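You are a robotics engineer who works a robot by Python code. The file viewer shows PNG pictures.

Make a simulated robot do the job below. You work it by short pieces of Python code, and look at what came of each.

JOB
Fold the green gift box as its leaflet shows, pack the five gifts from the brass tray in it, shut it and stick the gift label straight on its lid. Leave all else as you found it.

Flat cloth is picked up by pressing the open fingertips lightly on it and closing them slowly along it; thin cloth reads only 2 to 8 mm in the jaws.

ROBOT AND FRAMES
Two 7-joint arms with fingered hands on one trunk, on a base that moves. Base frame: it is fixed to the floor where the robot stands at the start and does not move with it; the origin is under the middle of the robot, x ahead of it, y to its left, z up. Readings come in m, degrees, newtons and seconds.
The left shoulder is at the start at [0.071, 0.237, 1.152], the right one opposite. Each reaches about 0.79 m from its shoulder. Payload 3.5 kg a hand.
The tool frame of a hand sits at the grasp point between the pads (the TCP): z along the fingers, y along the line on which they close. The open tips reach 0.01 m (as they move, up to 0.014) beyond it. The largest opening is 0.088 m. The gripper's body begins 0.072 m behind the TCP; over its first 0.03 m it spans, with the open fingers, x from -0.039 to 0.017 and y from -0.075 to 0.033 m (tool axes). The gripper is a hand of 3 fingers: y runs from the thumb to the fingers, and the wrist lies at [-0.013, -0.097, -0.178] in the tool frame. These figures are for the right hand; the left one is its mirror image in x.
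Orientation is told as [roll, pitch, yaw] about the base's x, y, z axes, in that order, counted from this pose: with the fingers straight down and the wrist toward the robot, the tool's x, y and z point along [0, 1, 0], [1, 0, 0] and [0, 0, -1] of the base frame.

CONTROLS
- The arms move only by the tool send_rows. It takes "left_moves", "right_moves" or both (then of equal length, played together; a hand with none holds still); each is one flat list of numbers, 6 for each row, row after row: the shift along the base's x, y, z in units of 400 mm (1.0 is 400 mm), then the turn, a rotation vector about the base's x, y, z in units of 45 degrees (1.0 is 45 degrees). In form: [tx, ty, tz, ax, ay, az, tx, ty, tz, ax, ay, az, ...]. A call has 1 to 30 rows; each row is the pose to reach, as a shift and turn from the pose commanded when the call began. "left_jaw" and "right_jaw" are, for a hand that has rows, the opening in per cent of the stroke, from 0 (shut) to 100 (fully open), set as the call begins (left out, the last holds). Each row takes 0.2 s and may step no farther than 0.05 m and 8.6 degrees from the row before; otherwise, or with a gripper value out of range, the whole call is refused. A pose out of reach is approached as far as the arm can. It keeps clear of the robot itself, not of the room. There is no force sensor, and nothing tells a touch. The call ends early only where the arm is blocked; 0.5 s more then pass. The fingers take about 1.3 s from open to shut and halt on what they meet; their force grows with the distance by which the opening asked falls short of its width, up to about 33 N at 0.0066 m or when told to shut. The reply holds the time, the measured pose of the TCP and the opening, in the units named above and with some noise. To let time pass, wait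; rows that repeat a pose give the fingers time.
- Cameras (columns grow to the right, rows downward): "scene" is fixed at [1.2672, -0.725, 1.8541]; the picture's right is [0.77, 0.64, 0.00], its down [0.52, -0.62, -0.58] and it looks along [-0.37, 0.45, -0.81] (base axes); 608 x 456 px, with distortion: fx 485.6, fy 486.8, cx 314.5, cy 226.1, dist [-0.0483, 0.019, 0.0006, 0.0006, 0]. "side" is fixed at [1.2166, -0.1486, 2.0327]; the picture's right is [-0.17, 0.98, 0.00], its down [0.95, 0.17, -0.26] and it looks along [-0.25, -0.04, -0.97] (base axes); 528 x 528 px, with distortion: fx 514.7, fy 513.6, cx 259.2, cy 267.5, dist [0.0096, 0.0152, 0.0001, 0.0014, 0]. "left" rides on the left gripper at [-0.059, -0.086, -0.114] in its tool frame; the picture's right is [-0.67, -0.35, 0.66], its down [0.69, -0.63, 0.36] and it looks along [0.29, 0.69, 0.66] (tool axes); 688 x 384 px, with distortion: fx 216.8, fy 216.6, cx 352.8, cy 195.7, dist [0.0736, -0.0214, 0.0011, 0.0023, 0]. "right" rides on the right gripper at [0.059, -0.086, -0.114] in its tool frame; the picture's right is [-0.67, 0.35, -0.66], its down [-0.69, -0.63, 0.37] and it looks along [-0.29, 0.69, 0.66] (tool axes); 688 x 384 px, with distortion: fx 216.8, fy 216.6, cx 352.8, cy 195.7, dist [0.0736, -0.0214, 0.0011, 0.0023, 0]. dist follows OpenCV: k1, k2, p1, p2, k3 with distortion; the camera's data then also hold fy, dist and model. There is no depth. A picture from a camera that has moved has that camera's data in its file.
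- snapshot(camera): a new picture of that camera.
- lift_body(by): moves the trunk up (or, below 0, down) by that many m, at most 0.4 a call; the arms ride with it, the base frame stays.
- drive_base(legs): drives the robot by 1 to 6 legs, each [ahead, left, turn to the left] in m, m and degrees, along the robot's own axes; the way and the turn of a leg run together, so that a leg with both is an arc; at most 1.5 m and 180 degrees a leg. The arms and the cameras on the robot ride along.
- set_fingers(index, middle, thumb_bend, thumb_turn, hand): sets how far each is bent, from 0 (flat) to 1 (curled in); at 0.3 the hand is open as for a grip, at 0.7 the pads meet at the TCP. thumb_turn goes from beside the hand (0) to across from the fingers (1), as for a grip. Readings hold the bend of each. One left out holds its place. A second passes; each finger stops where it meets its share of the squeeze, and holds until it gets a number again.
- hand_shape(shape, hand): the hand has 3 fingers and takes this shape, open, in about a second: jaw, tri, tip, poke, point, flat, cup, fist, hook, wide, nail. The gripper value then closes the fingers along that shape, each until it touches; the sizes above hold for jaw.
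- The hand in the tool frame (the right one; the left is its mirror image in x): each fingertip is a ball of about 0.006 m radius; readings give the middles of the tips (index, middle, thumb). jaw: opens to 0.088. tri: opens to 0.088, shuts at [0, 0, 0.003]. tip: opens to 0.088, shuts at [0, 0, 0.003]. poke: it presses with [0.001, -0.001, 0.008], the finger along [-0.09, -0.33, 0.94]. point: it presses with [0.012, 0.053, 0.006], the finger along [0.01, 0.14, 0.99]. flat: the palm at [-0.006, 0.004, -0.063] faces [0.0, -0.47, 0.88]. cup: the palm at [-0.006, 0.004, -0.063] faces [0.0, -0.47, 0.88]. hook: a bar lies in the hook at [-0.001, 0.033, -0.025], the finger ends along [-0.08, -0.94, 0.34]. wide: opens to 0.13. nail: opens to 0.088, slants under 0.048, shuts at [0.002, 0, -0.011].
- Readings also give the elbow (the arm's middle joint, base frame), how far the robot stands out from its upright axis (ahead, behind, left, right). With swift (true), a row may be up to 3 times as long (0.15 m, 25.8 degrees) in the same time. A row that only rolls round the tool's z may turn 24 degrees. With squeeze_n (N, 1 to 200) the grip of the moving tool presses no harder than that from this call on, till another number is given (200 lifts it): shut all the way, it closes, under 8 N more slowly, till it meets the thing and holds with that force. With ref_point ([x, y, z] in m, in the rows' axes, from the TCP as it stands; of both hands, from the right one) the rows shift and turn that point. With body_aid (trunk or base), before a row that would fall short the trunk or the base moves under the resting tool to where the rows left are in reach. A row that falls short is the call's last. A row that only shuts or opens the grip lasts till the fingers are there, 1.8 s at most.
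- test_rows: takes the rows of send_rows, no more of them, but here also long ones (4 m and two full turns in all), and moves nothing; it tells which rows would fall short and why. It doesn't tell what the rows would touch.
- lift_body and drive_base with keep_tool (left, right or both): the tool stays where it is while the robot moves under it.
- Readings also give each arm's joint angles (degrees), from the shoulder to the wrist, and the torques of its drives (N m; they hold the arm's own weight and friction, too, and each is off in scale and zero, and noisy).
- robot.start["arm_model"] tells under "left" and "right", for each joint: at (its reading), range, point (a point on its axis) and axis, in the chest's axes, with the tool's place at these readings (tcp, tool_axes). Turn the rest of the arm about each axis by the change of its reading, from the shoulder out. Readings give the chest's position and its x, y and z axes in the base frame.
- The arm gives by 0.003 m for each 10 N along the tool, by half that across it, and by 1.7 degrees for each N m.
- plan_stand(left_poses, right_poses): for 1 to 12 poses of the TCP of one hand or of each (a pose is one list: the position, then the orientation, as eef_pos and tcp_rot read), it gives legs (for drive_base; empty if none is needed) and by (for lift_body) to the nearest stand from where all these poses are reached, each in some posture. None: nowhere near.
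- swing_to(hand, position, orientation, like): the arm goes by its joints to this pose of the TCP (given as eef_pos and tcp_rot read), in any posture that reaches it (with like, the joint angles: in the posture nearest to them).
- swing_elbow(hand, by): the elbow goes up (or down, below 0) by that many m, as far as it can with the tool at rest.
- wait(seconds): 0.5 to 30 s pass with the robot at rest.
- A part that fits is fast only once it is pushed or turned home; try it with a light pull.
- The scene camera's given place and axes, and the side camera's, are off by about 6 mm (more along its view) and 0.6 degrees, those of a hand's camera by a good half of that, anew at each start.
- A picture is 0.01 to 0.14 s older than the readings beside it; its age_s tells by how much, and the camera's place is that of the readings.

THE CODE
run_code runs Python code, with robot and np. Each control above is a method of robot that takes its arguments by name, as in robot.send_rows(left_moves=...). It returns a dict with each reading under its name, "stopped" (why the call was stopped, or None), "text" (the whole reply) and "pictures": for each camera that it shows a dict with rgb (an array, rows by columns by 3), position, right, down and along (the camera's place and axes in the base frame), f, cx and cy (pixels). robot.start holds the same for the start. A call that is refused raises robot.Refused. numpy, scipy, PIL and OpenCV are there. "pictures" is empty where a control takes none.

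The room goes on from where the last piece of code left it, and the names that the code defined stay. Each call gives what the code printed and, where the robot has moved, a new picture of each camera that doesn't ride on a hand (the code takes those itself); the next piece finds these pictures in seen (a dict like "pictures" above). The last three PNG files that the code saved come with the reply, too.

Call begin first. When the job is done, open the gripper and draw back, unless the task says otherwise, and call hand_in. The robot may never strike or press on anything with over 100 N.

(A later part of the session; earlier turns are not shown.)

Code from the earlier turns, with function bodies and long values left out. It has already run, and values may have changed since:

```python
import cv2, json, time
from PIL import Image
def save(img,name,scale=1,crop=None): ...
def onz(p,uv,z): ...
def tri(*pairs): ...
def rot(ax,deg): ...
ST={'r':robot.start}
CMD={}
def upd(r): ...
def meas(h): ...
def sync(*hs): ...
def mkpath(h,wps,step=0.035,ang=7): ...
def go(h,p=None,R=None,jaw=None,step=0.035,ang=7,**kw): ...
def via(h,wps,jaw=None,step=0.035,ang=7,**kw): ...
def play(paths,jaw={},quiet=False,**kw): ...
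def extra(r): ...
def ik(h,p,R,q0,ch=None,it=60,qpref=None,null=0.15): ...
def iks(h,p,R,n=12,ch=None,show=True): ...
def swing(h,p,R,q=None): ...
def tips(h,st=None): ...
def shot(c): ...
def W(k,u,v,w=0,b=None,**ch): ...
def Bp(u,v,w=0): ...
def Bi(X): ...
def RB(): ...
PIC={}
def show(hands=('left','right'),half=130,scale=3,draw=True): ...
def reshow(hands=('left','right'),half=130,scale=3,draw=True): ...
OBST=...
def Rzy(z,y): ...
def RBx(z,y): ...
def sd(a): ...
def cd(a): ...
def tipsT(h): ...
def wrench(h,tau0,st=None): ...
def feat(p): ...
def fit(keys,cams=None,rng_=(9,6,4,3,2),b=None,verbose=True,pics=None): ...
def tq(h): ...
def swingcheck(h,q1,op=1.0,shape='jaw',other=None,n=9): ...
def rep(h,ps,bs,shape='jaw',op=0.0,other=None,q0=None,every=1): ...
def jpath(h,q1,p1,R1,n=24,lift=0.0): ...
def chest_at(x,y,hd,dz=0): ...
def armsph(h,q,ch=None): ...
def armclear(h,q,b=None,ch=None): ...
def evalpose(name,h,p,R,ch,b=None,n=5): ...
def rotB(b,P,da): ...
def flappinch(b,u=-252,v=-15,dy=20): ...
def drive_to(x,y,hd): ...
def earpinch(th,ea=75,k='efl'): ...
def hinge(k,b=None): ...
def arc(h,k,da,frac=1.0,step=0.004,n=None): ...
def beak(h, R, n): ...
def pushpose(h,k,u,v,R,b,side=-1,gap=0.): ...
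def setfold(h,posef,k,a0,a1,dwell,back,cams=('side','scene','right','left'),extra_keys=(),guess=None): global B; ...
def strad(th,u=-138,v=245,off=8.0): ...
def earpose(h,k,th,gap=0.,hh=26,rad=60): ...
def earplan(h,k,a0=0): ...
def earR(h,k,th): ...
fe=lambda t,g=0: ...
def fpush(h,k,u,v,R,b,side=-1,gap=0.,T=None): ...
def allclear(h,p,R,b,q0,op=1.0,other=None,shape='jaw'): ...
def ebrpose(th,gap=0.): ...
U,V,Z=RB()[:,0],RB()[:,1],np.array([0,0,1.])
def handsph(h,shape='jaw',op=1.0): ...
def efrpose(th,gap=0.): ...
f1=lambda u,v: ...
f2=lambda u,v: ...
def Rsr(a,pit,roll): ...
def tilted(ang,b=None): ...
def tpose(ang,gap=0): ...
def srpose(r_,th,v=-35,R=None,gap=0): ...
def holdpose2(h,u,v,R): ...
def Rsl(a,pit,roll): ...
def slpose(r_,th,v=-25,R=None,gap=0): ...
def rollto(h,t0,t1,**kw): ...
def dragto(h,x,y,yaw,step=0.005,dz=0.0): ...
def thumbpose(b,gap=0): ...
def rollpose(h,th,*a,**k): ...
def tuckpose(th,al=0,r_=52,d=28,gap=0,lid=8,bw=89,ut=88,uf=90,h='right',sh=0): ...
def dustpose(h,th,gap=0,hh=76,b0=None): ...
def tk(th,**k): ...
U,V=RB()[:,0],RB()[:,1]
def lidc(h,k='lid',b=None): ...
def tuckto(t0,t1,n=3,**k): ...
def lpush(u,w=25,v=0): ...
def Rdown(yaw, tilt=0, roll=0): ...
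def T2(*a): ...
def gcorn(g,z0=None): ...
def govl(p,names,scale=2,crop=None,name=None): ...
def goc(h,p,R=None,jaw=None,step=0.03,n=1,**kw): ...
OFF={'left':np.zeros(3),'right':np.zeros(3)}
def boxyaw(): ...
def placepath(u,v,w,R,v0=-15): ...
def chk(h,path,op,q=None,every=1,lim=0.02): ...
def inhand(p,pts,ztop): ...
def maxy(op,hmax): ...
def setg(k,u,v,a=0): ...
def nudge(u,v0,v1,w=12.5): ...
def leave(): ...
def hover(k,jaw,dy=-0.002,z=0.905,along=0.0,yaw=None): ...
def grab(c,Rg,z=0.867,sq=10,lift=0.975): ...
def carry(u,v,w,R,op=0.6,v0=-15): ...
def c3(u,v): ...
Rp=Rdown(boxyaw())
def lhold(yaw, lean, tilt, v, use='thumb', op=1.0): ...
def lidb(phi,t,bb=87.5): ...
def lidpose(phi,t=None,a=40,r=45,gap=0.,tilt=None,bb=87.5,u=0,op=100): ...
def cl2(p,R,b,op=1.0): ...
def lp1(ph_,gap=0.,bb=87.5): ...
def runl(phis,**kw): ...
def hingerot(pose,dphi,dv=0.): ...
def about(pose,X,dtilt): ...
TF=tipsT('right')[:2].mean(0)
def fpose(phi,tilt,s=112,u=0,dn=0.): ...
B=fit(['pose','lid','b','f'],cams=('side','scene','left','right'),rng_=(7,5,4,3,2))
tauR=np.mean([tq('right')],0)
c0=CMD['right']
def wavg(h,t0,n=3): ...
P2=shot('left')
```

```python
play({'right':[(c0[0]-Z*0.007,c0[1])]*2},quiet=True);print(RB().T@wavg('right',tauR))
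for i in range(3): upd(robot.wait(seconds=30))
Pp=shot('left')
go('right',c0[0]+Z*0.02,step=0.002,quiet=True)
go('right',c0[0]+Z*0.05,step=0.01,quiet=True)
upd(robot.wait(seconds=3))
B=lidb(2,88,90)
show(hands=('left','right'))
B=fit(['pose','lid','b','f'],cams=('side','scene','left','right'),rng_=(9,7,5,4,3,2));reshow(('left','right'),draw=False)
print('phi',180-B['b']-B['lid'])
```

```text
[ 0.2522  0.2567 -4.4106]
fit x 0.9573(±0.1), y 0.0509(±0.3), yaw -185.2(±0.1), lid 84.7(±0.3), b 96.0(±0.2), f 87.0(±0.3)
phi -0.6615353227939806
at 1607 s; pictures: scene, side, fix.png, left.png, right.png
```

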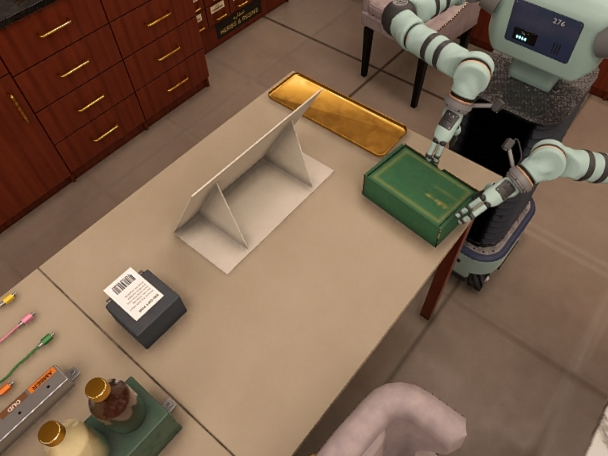

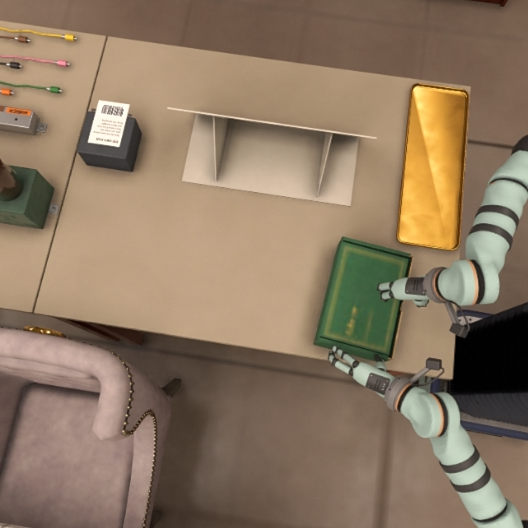

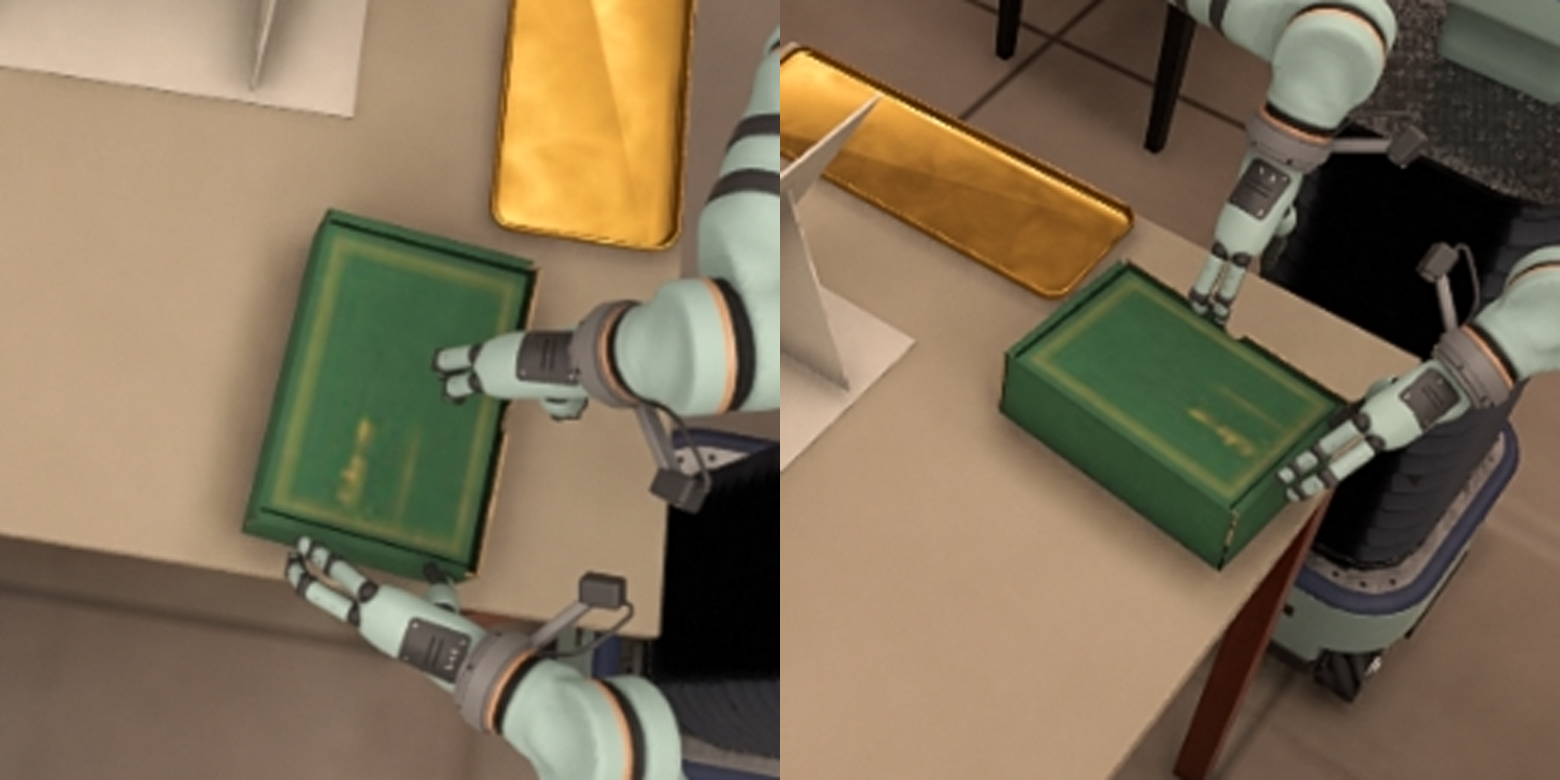

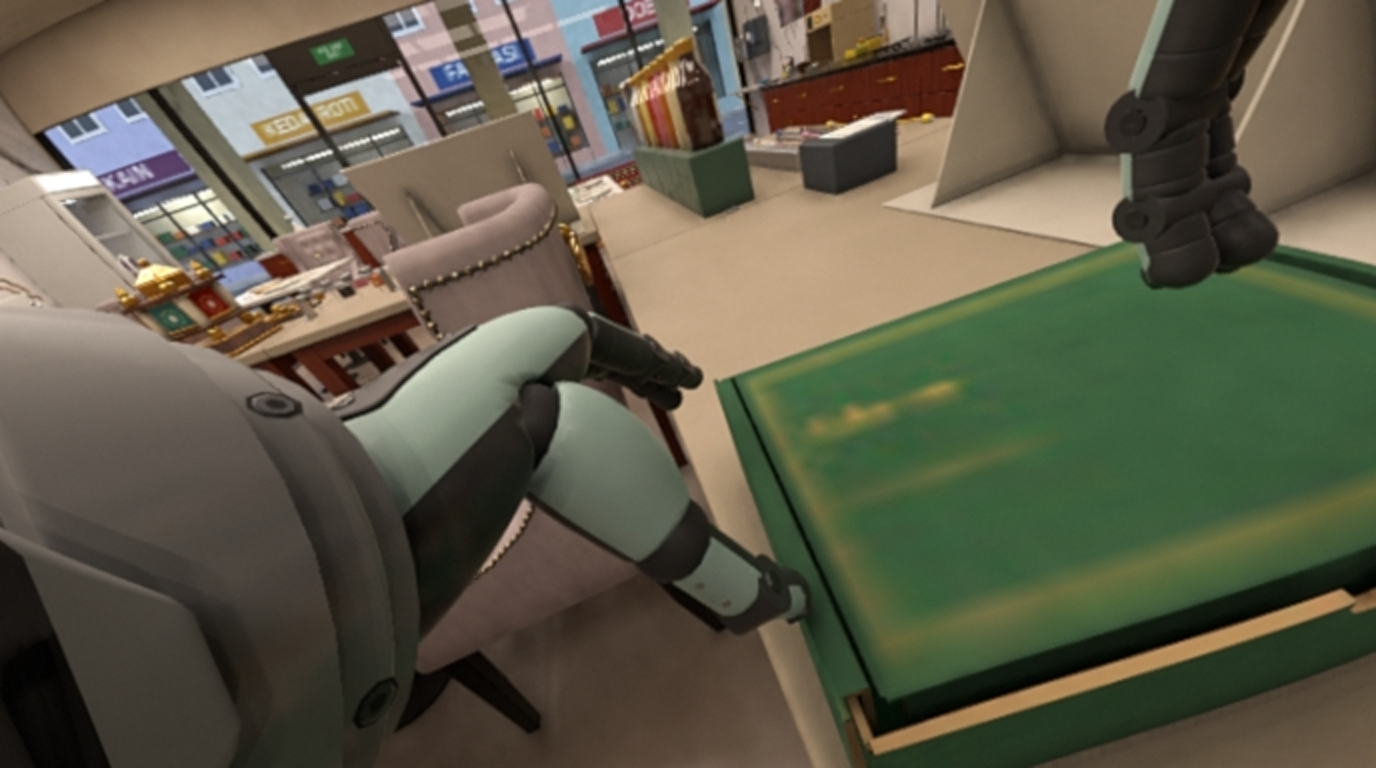

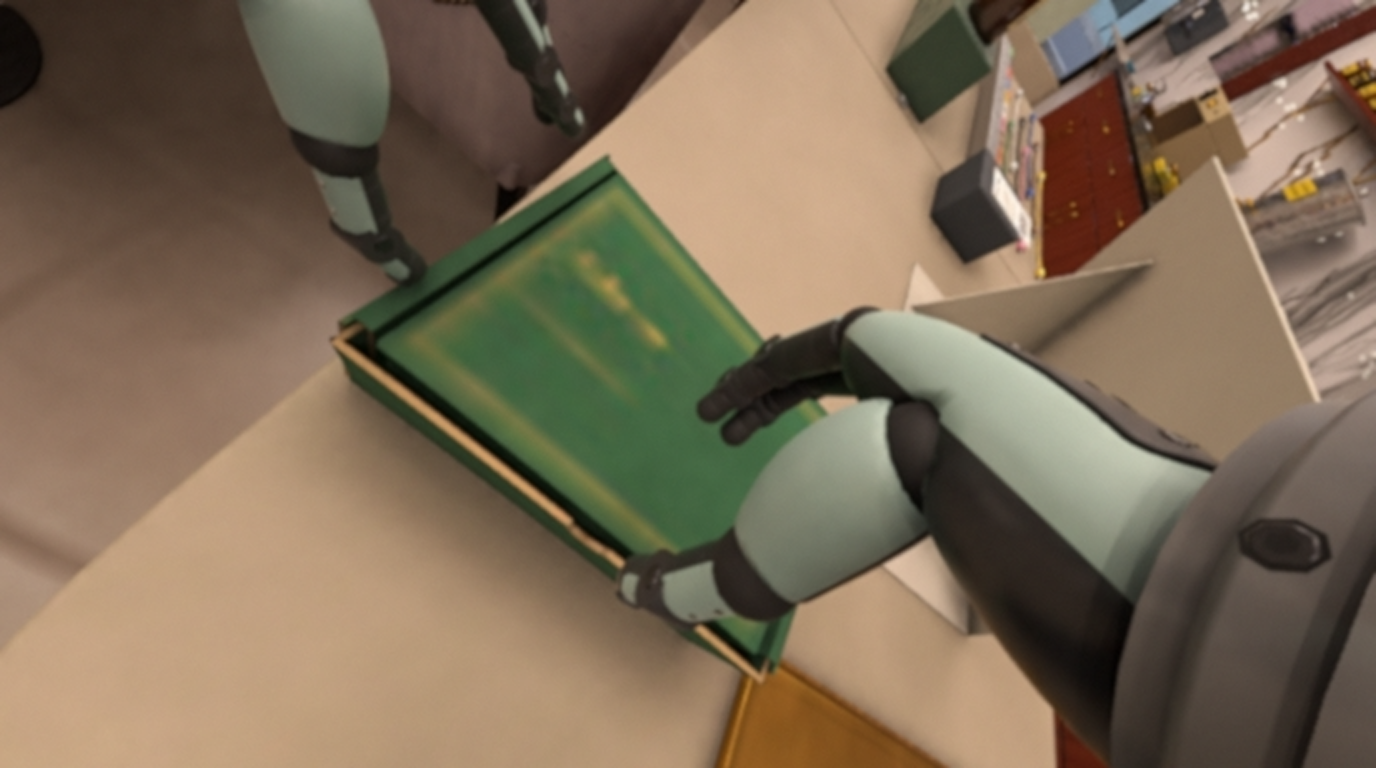

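```python
via('left',[(CMD['left'][0]+Z*0.025-U*0.008,None)],step=0.005,quiet=True)
via('left',[(CMD['left'][0]+Z*0.07-U*0.06-V*0.08,None)],jaw=60)
go('right',Bp(30,-120,150),Rp,jaw=100)
go('left',None,None,jaw=100)
upd(robot.wait(seconds=5))
show(hands=('left','right'),draw=False)
PS=PIC['side'];PC=PIC['scene']
a=cv2.resize(PS['rgb'][85:185,65:165],None,fx=8,fy=8,interpolation=cv2.INTER_CUBIC);b_=cv2.resize(PC['rgb'][255:355,95:195],None,fx=8,fy=8,interpolation=cv2.INTER_CUBIC)
save(np.hstack([a,b_]),'a.png',1)
```

```text
left [1.1563 0.1208 1.0359] [-30.9, -12.9, -87.3] w 0.0523 err [-0.6 -0.  -0.8] 0.1 q [ 47  66 -28 120  70 -66  88]
right [0.9384 0.1752 1.0015] [0.1, -0.3, -94.9] w 0.0873 err [ 0.1  2.  -1. ] 0.3 q [  92   44  -71  114   92 -113  131]
left [1.1554 0.12   1.0374] [-30.9, -12.9, -87.3] w 0.0832 err [-1.5 -0.8  0.7] 0.1 q [ 47  66 -28 120  70 -66  88]
at 1623 s; pictures: scene, side, left.png, right.png, a.png
```

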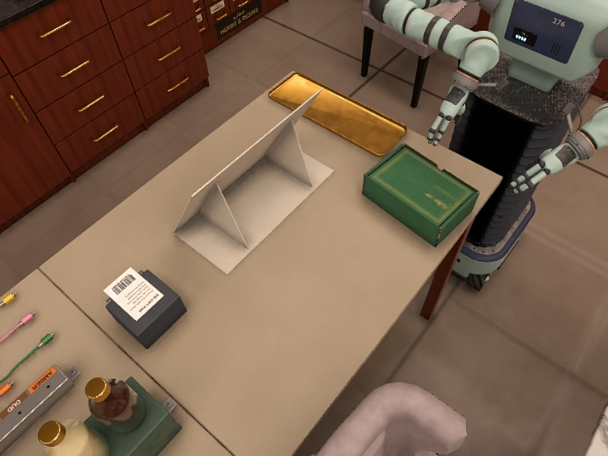

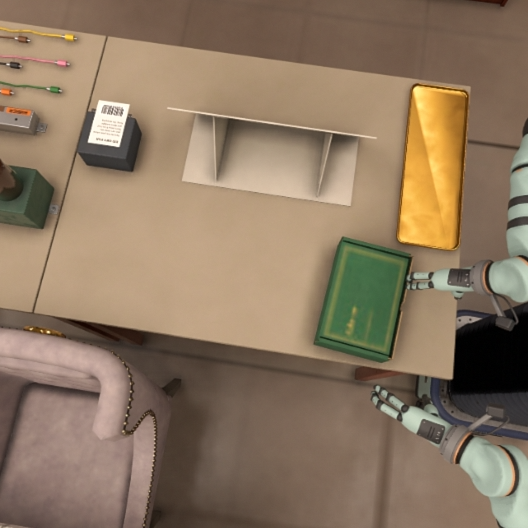

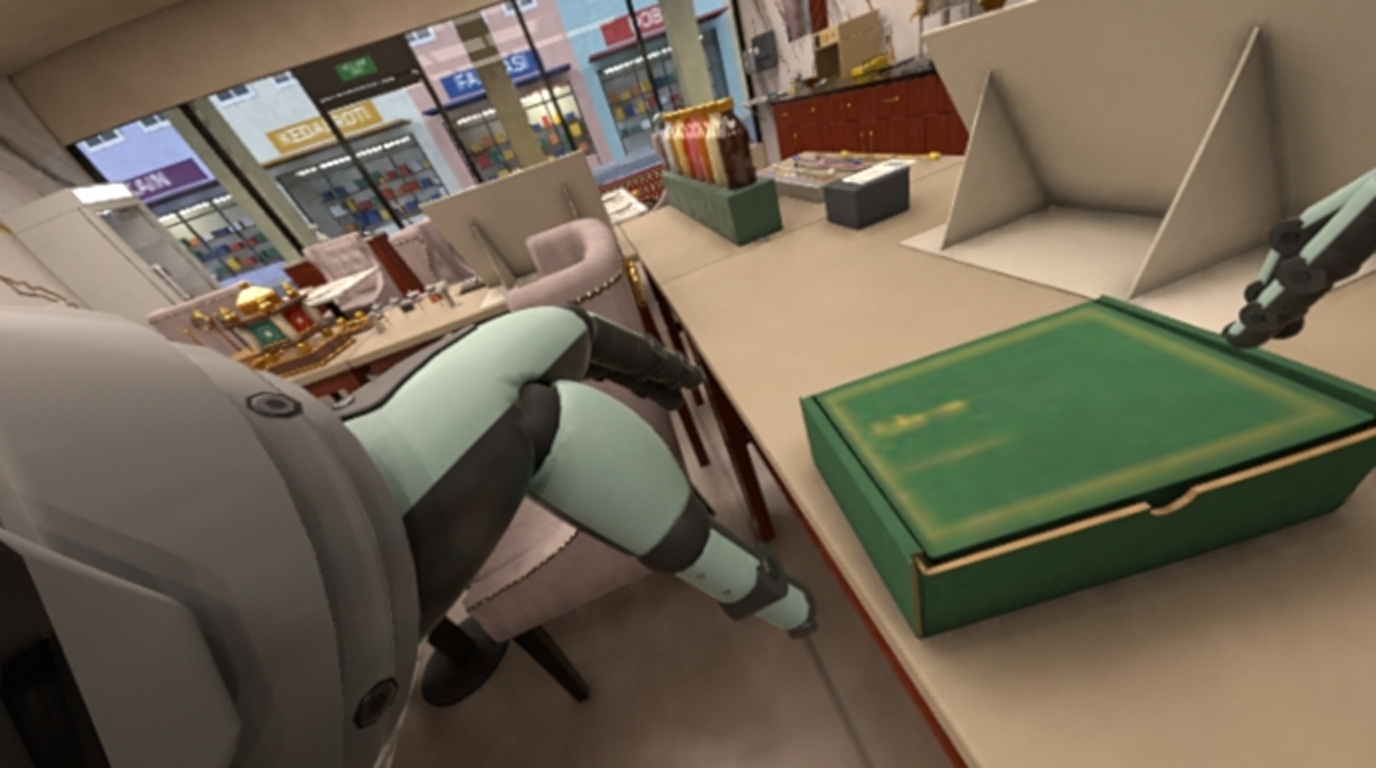

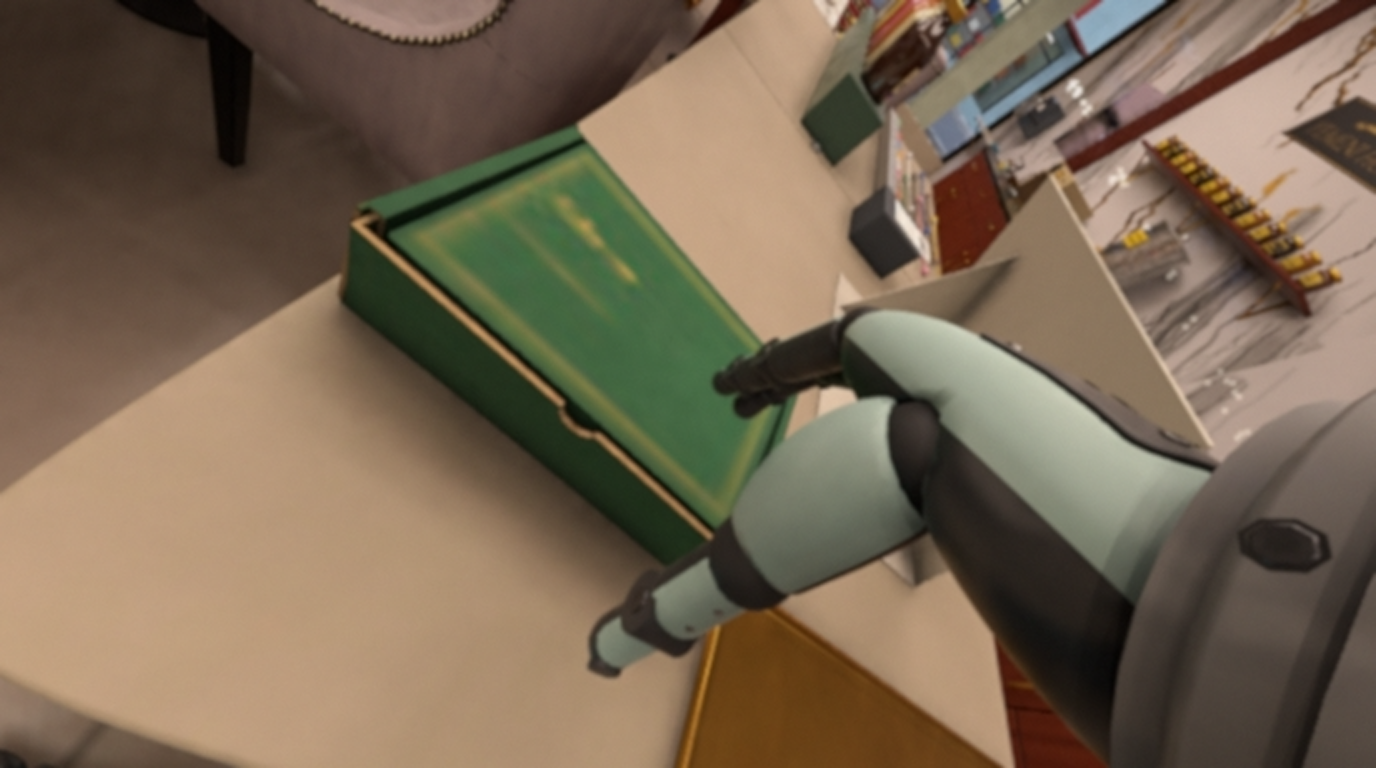

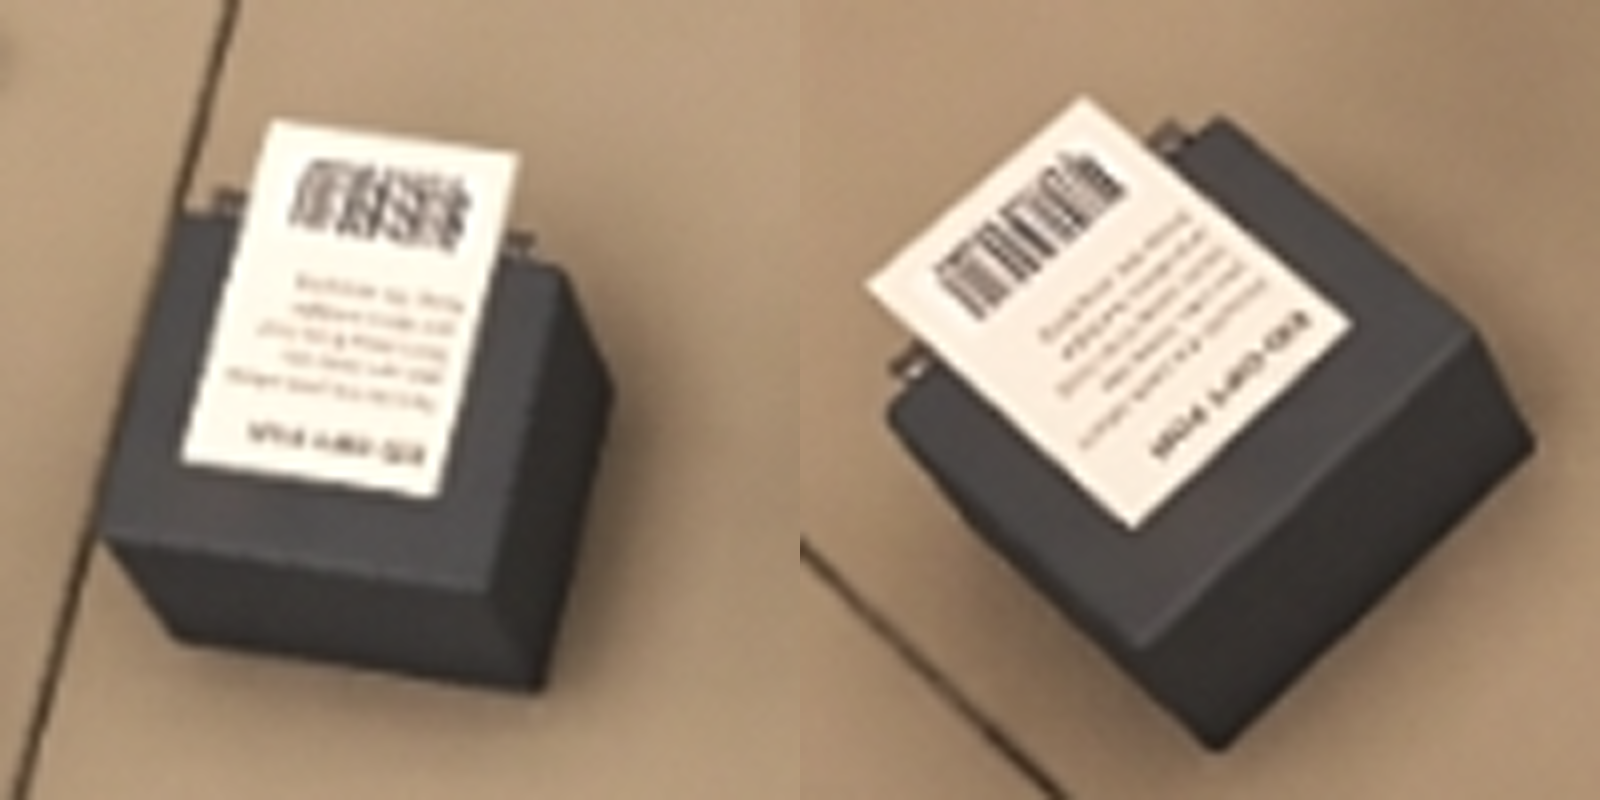

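```python
def sa(u,v): return (65+(u+0.5)/8-0.5,85+(v+0.5)/8-0.5)
def sb(u,v): return (95+(u-800+0.5)/8-0.5,255+(v+0.5)/8-0.5)
for nm,a,b_ in (('L nr-right',(272,119),(864,284)),('L nr-left',(520,155),(1086,93)),('L far-left',(439,498),(1355,323)),('L far-right',(180,461),(1135,530)),
               ('D nr-right',(180,213),(888,412)),('D nr-left',(562,268),(1220,116)),('D far-left',(485,590),(1472,328)),('D far-right',(102,535),(1140,645)),('D bot far-left',(543,693),(1533,447))):
    X,e=tri((PS,sa(*a)),(PC,sb(*b_)));print(nm,np.round(X,4),round(e*1000,1))
import glob, os
print(sorted(glob.glob('*.png'),key=os.path.getmtime))
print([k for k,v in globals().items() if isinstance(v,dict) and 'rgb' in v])
```

```text
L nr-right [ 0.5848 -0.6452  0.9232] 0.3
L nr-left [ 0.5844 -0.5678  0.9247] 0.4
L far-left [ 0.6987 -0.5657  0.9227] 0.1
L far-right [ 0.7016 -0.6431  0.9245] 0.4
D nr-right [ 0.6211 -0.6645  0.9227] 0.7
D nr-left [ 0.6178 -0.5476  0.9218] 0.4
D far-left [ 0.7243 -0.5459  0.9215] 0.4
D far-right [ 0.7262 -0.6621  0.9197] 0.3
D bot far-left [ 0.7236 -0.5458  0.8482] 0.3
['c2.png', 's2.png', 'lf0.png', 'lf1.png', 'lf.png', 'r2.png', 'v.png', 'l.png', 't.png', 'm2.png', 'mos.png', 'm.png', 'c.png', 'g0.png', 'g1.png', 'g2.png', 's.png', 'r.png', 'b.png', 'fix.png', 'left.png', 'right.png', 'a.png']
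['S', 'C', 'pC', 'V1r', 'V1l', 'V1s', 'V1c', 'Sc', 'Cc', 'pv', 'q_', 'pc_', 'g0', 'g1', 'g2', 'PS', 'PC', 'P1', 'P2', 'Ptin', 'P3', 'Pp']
at 1623 s; pictures: none, as the robot has not moved
```

```python
for n in ('lf.png','lf0.png','lf1.png'):
    im=Image.open(n);print(n,im.size);im.save('x_'+n)
```

```text
lf.png (1533, 1100)
lf0.png (1533, 1033)
lf1.png (1533, 1033)
at 1623 s; pictures: x_lf.png, x_lf0.png, x_lf1.png
```

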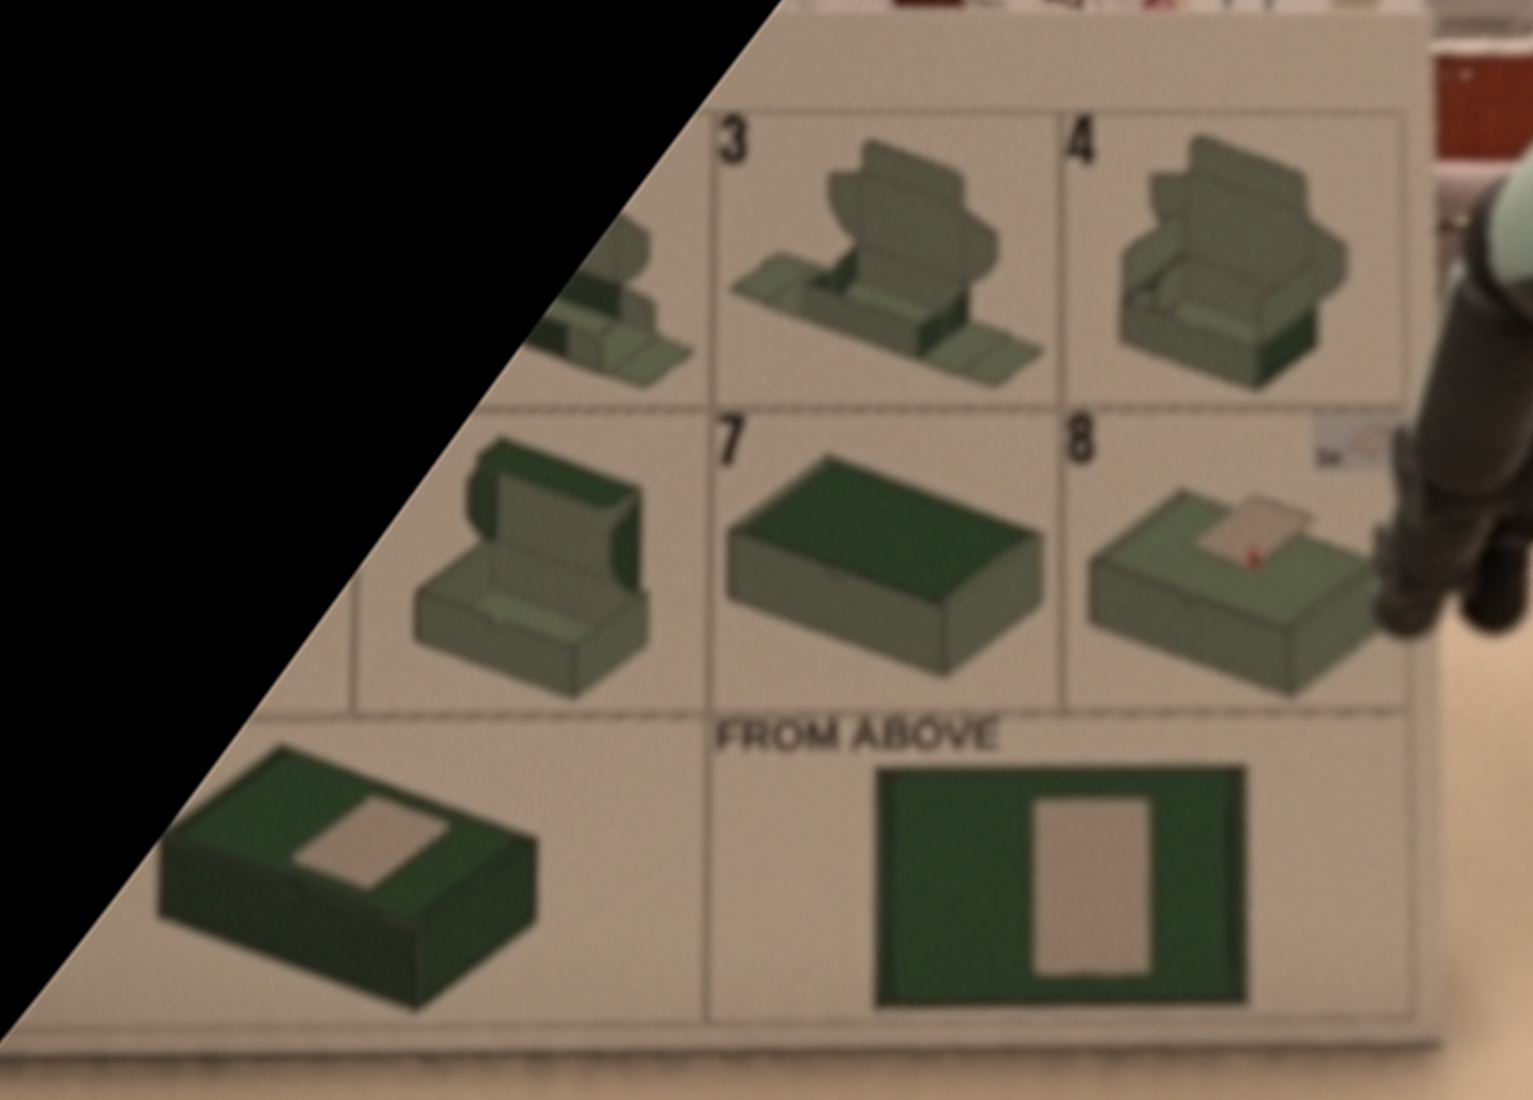

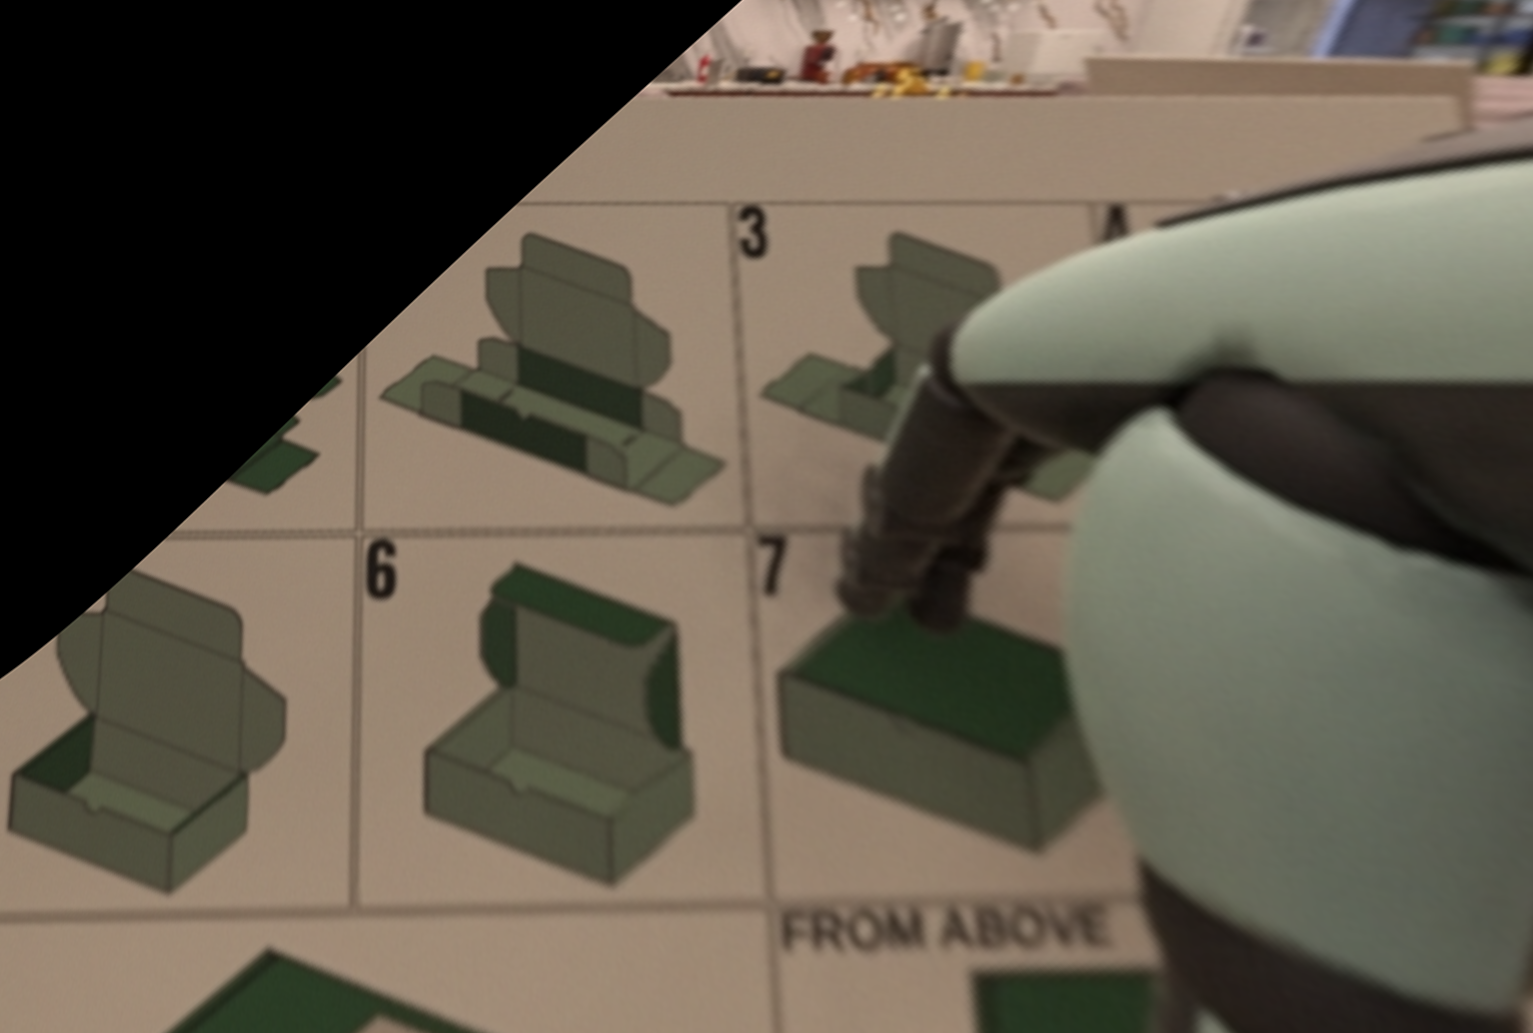

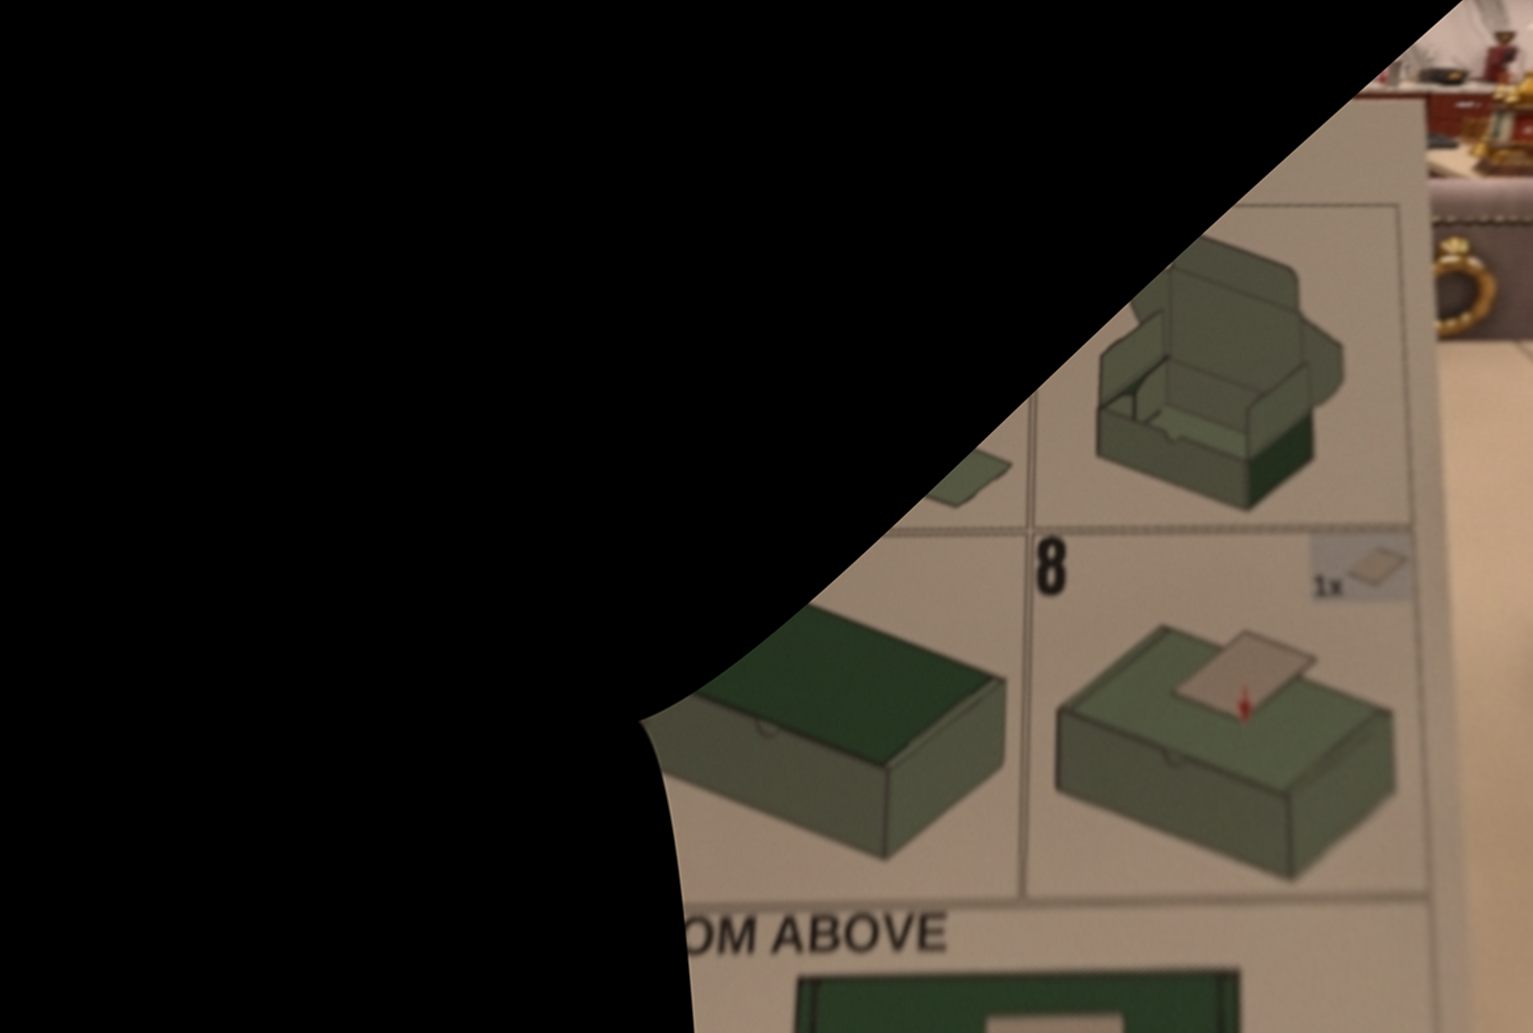

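```python
for nm,uv in (('cab corner',(208,82)),('cab mid',(0,212)),('rack',(255,22)),('chair leg',(414,106)),('chair leg2',(364,76))): print(nm,np.round(onz(PC,uv,0.0),2))
print('side top cab',np.round(onz(PS,(480,5),0.0),2))
s=robot.start
for k in ('left_eef_pos','left_tcp_rot','left_joint angles','right_eef_pos','right_tcp_rot','right_joint angles','stands out'): print(k,s.get(k))
print(ST['r']['stands out'],ST['r']['left_elbow'],ST['r']['right_elbow'])
```

```text
cab corner [-0.77  0.7   0.  ]
cab mid [-0.85 -0.63  0.  ]
rack [-1.    1.34  0.  ]
chair leg [0.31 1.3  0.  ]
chair leg2 [-0.08  1.34  0.  ]
side top cab [-0.74  0.58  0.  ]
left_eef_pos [0.4205, 0.1466, 1.0065]
left_tcp_rot [0.0, 0.0, 0.0]
left_joint angles [65.3, 56.7, -40.8, 138.1, 102.7, -133.5, 128.3]
right_eef_pos [0.3242, -0.4782, 0.9804]
right_tcp_rot [0.1, 0.0, 0.1]
right_joint angles [-13.8, 54.2, 48.8, 128.7, 105.4, -109.2, 42.0]
stands out [0.485, 0.23, 0.501, 0.569]
[0.601, 0.263, 0.559, 0.386] [1.4657, 0.4359, 1.0802] [0.6472, 0.3046, 1.1802]
at 1623 s; pictures: none, as the robot has not moved
```

```python
drive_to(0.98,0.76,-90)
play({'right':mkpath('right',[([0.86,0.31,1.02],Rdown(-85))]),'left':mkpath('left',[([1.13,0.30,1.04],Rdown(-100))])})
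print(ST['r']['stands out'])
drive_to(0.30,0.76,-90)
drive_to(-0.06,0.60,-90)
r=upd(robot.drive_base(legs=[[0,0,90]]));sync();print(r['robot x, y, heading'],r['stopped'],extra(r),meas('left')[0],meas('right')[0],r['stands out'])
for h in ('left','right'): save(shot(h)['rgb'],h+'.png',1.5)
```

```text
[0.9794, 0.755, -90.2] None 
right [0.8602 0.3084 1.019 ] [-0.1, 0.1, -85.4] w 0.0878 err [ 0.2 -1.6 -1. ] 0.4 q [  85   62  -64  131   92 -105  116]
left [1.1294 0.2947 1.0386] [-0.2, 0.3, -99.9] w 0.0832 err [-0.6 -5.3 -1.4] 0.4 q [  74   65  -48  129   96 -106  100]
[0.528, 0.254, 0.517, 0.485]
[0.2937, 0.7593, -90.2] None 
[-0.0606, 0.6055, -90.1] None 
[-0.0614, 0.6038, 0.2] None  [0.4011 0.7571 1.0396] [0.3886 0.4853 1.0196] [0.528, 0.259, 0.517, 0.485]
at 1637 s; pictures: scene, side, left.png, right.png
```

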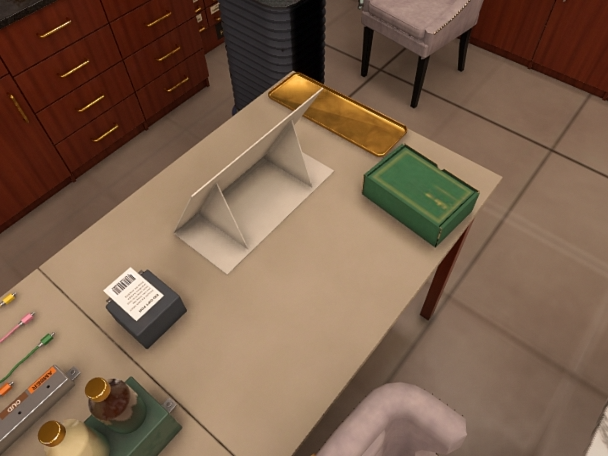

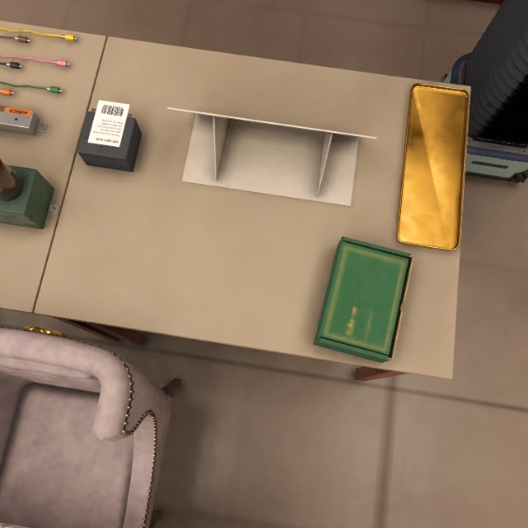

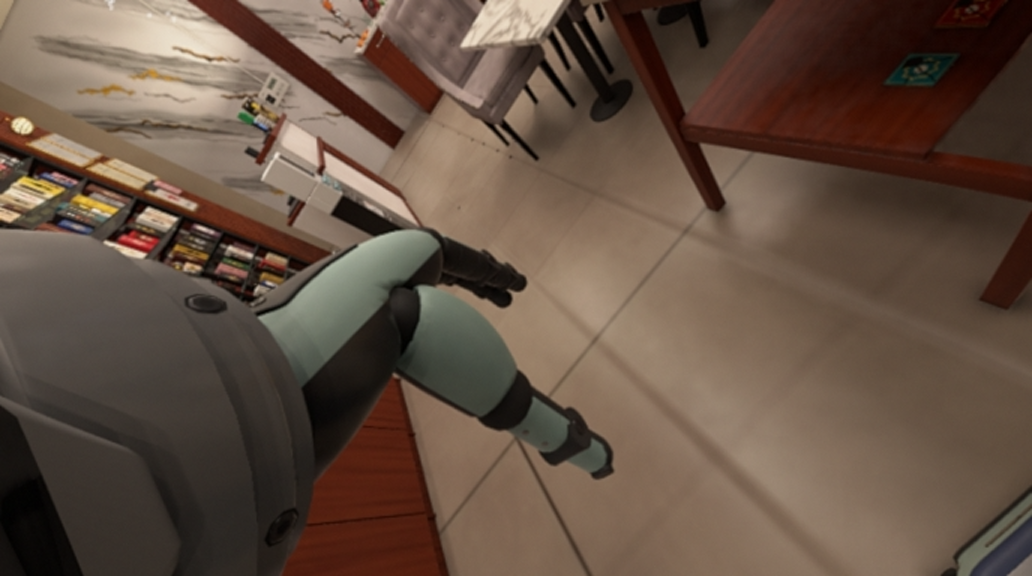

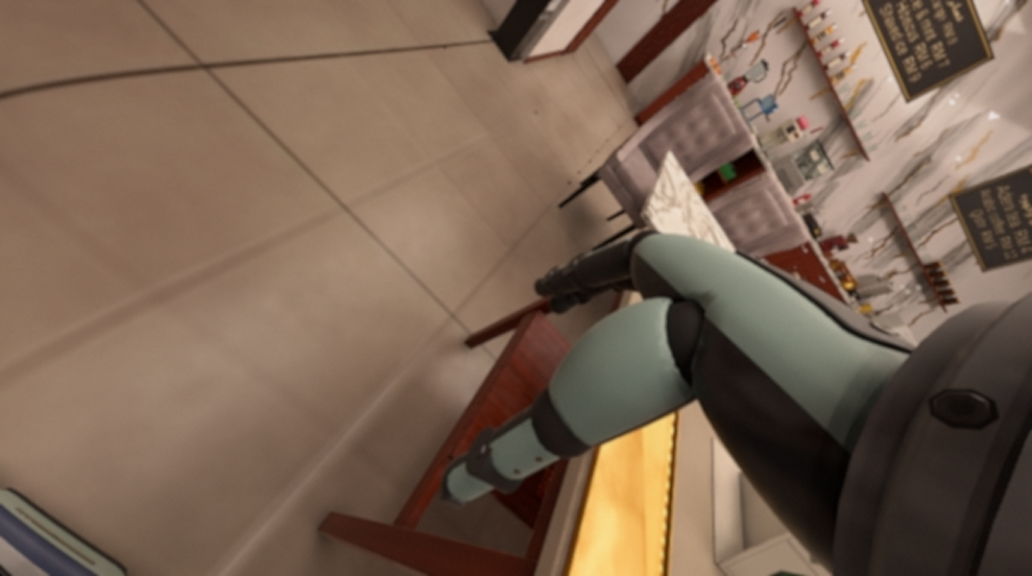

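```python
def Rup(yaw,pit,roll=0):
    z=np.array([cd(yaw)*cd(pit),sd(yaw)*cd(pit),-sd(pit)]);R=Rzy(z,-Z)
    return R@rot('z',roll)
bx,by,_=ST['r']['robot x, y, heading']
print('pick');iks('right',[bx+0.658,by-0.277,0.9235],Rup(1,2),n=20)
print('hover');s=iks('right',[bx+0.52,by-0.26,1.02],Rup(1,2),n=20)
print('place');iks('right',[bx+0.58,by-0.12,0.955],Rup(-5,14),n=20)
```

```text
pick
   [ 62  62 -67  96  44 -56 -95] margin 48 elbow [0.21 0.15 1.1 ] (from now)
   [ 37  -1  20  95 156  85 -36] margin 8 elbow [0.17 0.38 0.9 ] 
hover
   [ 28   5  10 133 138 128 -45] margin 11 elbow [0.13 0.35 0.88] 
   [ 52  78 -48 135  58 -84 -80] margin 9 elbow [0.15 0.1  1.13] (from now)
   [-48 144  40 128  43 -52 -50] margin 3 elbow [0.16 0.18 1.32] 
place
   [  75   46  -69  108   70 -100  -65] margin 36 elbow [0.28 0.24 1.11] (from now)
   [ 40  -2 -11 106 124 125 -21] margin 21 elbow [0.17 0.41 0.91] 
   [ 104   47 -106  108 -149   74   85] margin 15 elbow [0.29 0.27 1.23]
at 1637 s; pictures: none, as the robot has not moved
```

```python
ph=np.array([bx+0.55,by-0.22,1.05]);Rh=Rup(1,2)
q1,e,_=ik('right',ph,Rh,np.array([62,65,-55,125,58,-84,-80.]),None,it=60,null=0.03);print(np.round(q1),e)
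swingcheck('right',q1)
swing('right',ph,Rh,q1)
print(ST['r']['stands out'])
```

```text
[ 65.  70. -53. 129.  66. -92. -78.] 5.013495390554608e-16
0.0 [0.39 0.49 1.02] elb [0.25 0.18 1.19] wr [0.29 0.47 1.2 ] {}
0.12 [0.39 0.47 1.02] elb [0.24 0.18 1.18] wr [0.3  0.46 1.19] {}
0.25 [0.41 0.45 1.02] elb [0.24 0.17 1.17] wr [0.3  0.45 1.19] {}
0.38 [0.42 0.43 1.02] elb [0.23 0.16 1.17] wr [0.3  0.44 1.18] {}
0.5 [0.44 0.41 1.02] elb [0.22 0.16 1.16] wr [0.31 0.43 1.18] {}
0.62 [0.45 0.4  1.03] elb [0.22 0.15 1.15] wr [0.31 0.42 1.17] {}
0.75 [0.47 0.39 1.04] elb [0.21 0.14 1.15] wr [0.31 0.41 1.16] {}
0.88 [0.48 0.39 1.04] elb [0.2  0.14 1.14] wr [0.31 0.4  1.16] {}
1.0 [0.49 0.38 1.05] elb [0.2  0.13 1.14] wr [0.31 0.39 1.15] {}
swing right [0.4887, 0.3835, 1.0495] [-1.2, 87.8, 179.7] [ 66  71 -54 129  66 -92 -77] None 
[0.561, 0.26, 0.516, 0.538]
at 1640 s; pictures: scene, side
```

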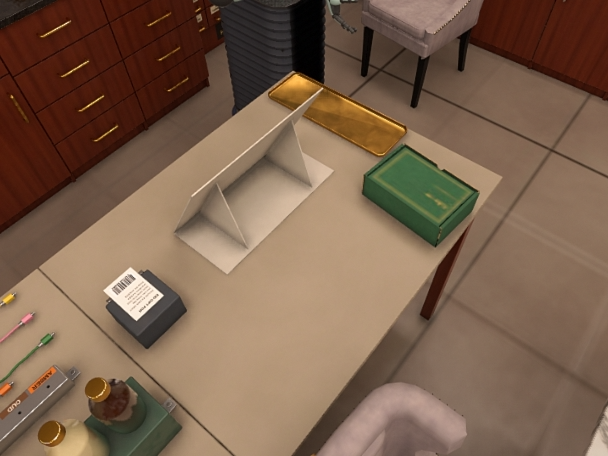

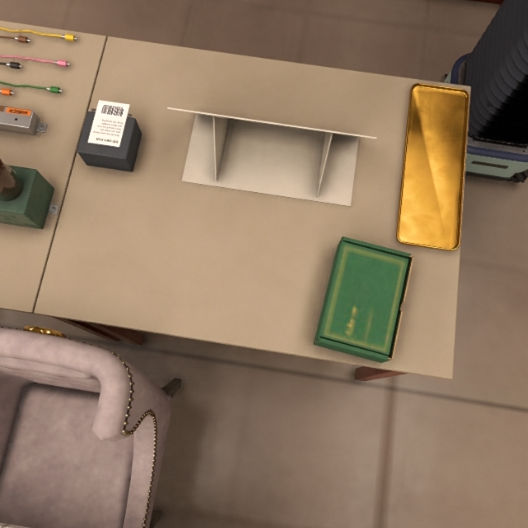

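```python
drive_to(-0.06,0.0,0)
drive_to(-0.06,-0.36,0)
OBST['disp']=([0.612,-0.666,0.85],[0.727,-0.545,0.9225])
print(meas('right')[0],meas('left')[0])
OFF['right']=np.zeros(3)
Rh=Rup(1,1)
goc('right',[0.52,-0.6065,0.97],Rh,jaw=60);PA=shot('right')
goc('right',[0.555,-0.6065,0.925],Rh,jaw=40,step=0.015);PB=shot('right')
save(PA['rgb'],'a.png',2);save(PB['rgb'],'b.png',2);print(tips('right'))
```

```text
[-0.0562, 0.0057, 0.6] None 
[-0.0601, -0.3665, 0.8] None 
[ 0.4901 -0.5809  1.0494] [ 0.3979 -0.2108  1.0404]
right at [ 0.521  -0.608   0.9714] e [ 1.  -1.5  1.4] w 0.0528 q [ 56  68 -57 120  48 -78 -83]
right at [ 0.5551 -0.6049  0.924 ] e [ 0.1  1.6 -1. ] w 0.0348 q [ 55  61 -60 108  40 -69 -87]
[[ 0.5578 -0.6102  0.9014]
 [ 0.5575 -0.5959  0.8998]
 [ 0.5585 -0.6045  0.9477]]
at 1651 s; pictures: scene, side, a.png, b.png
```

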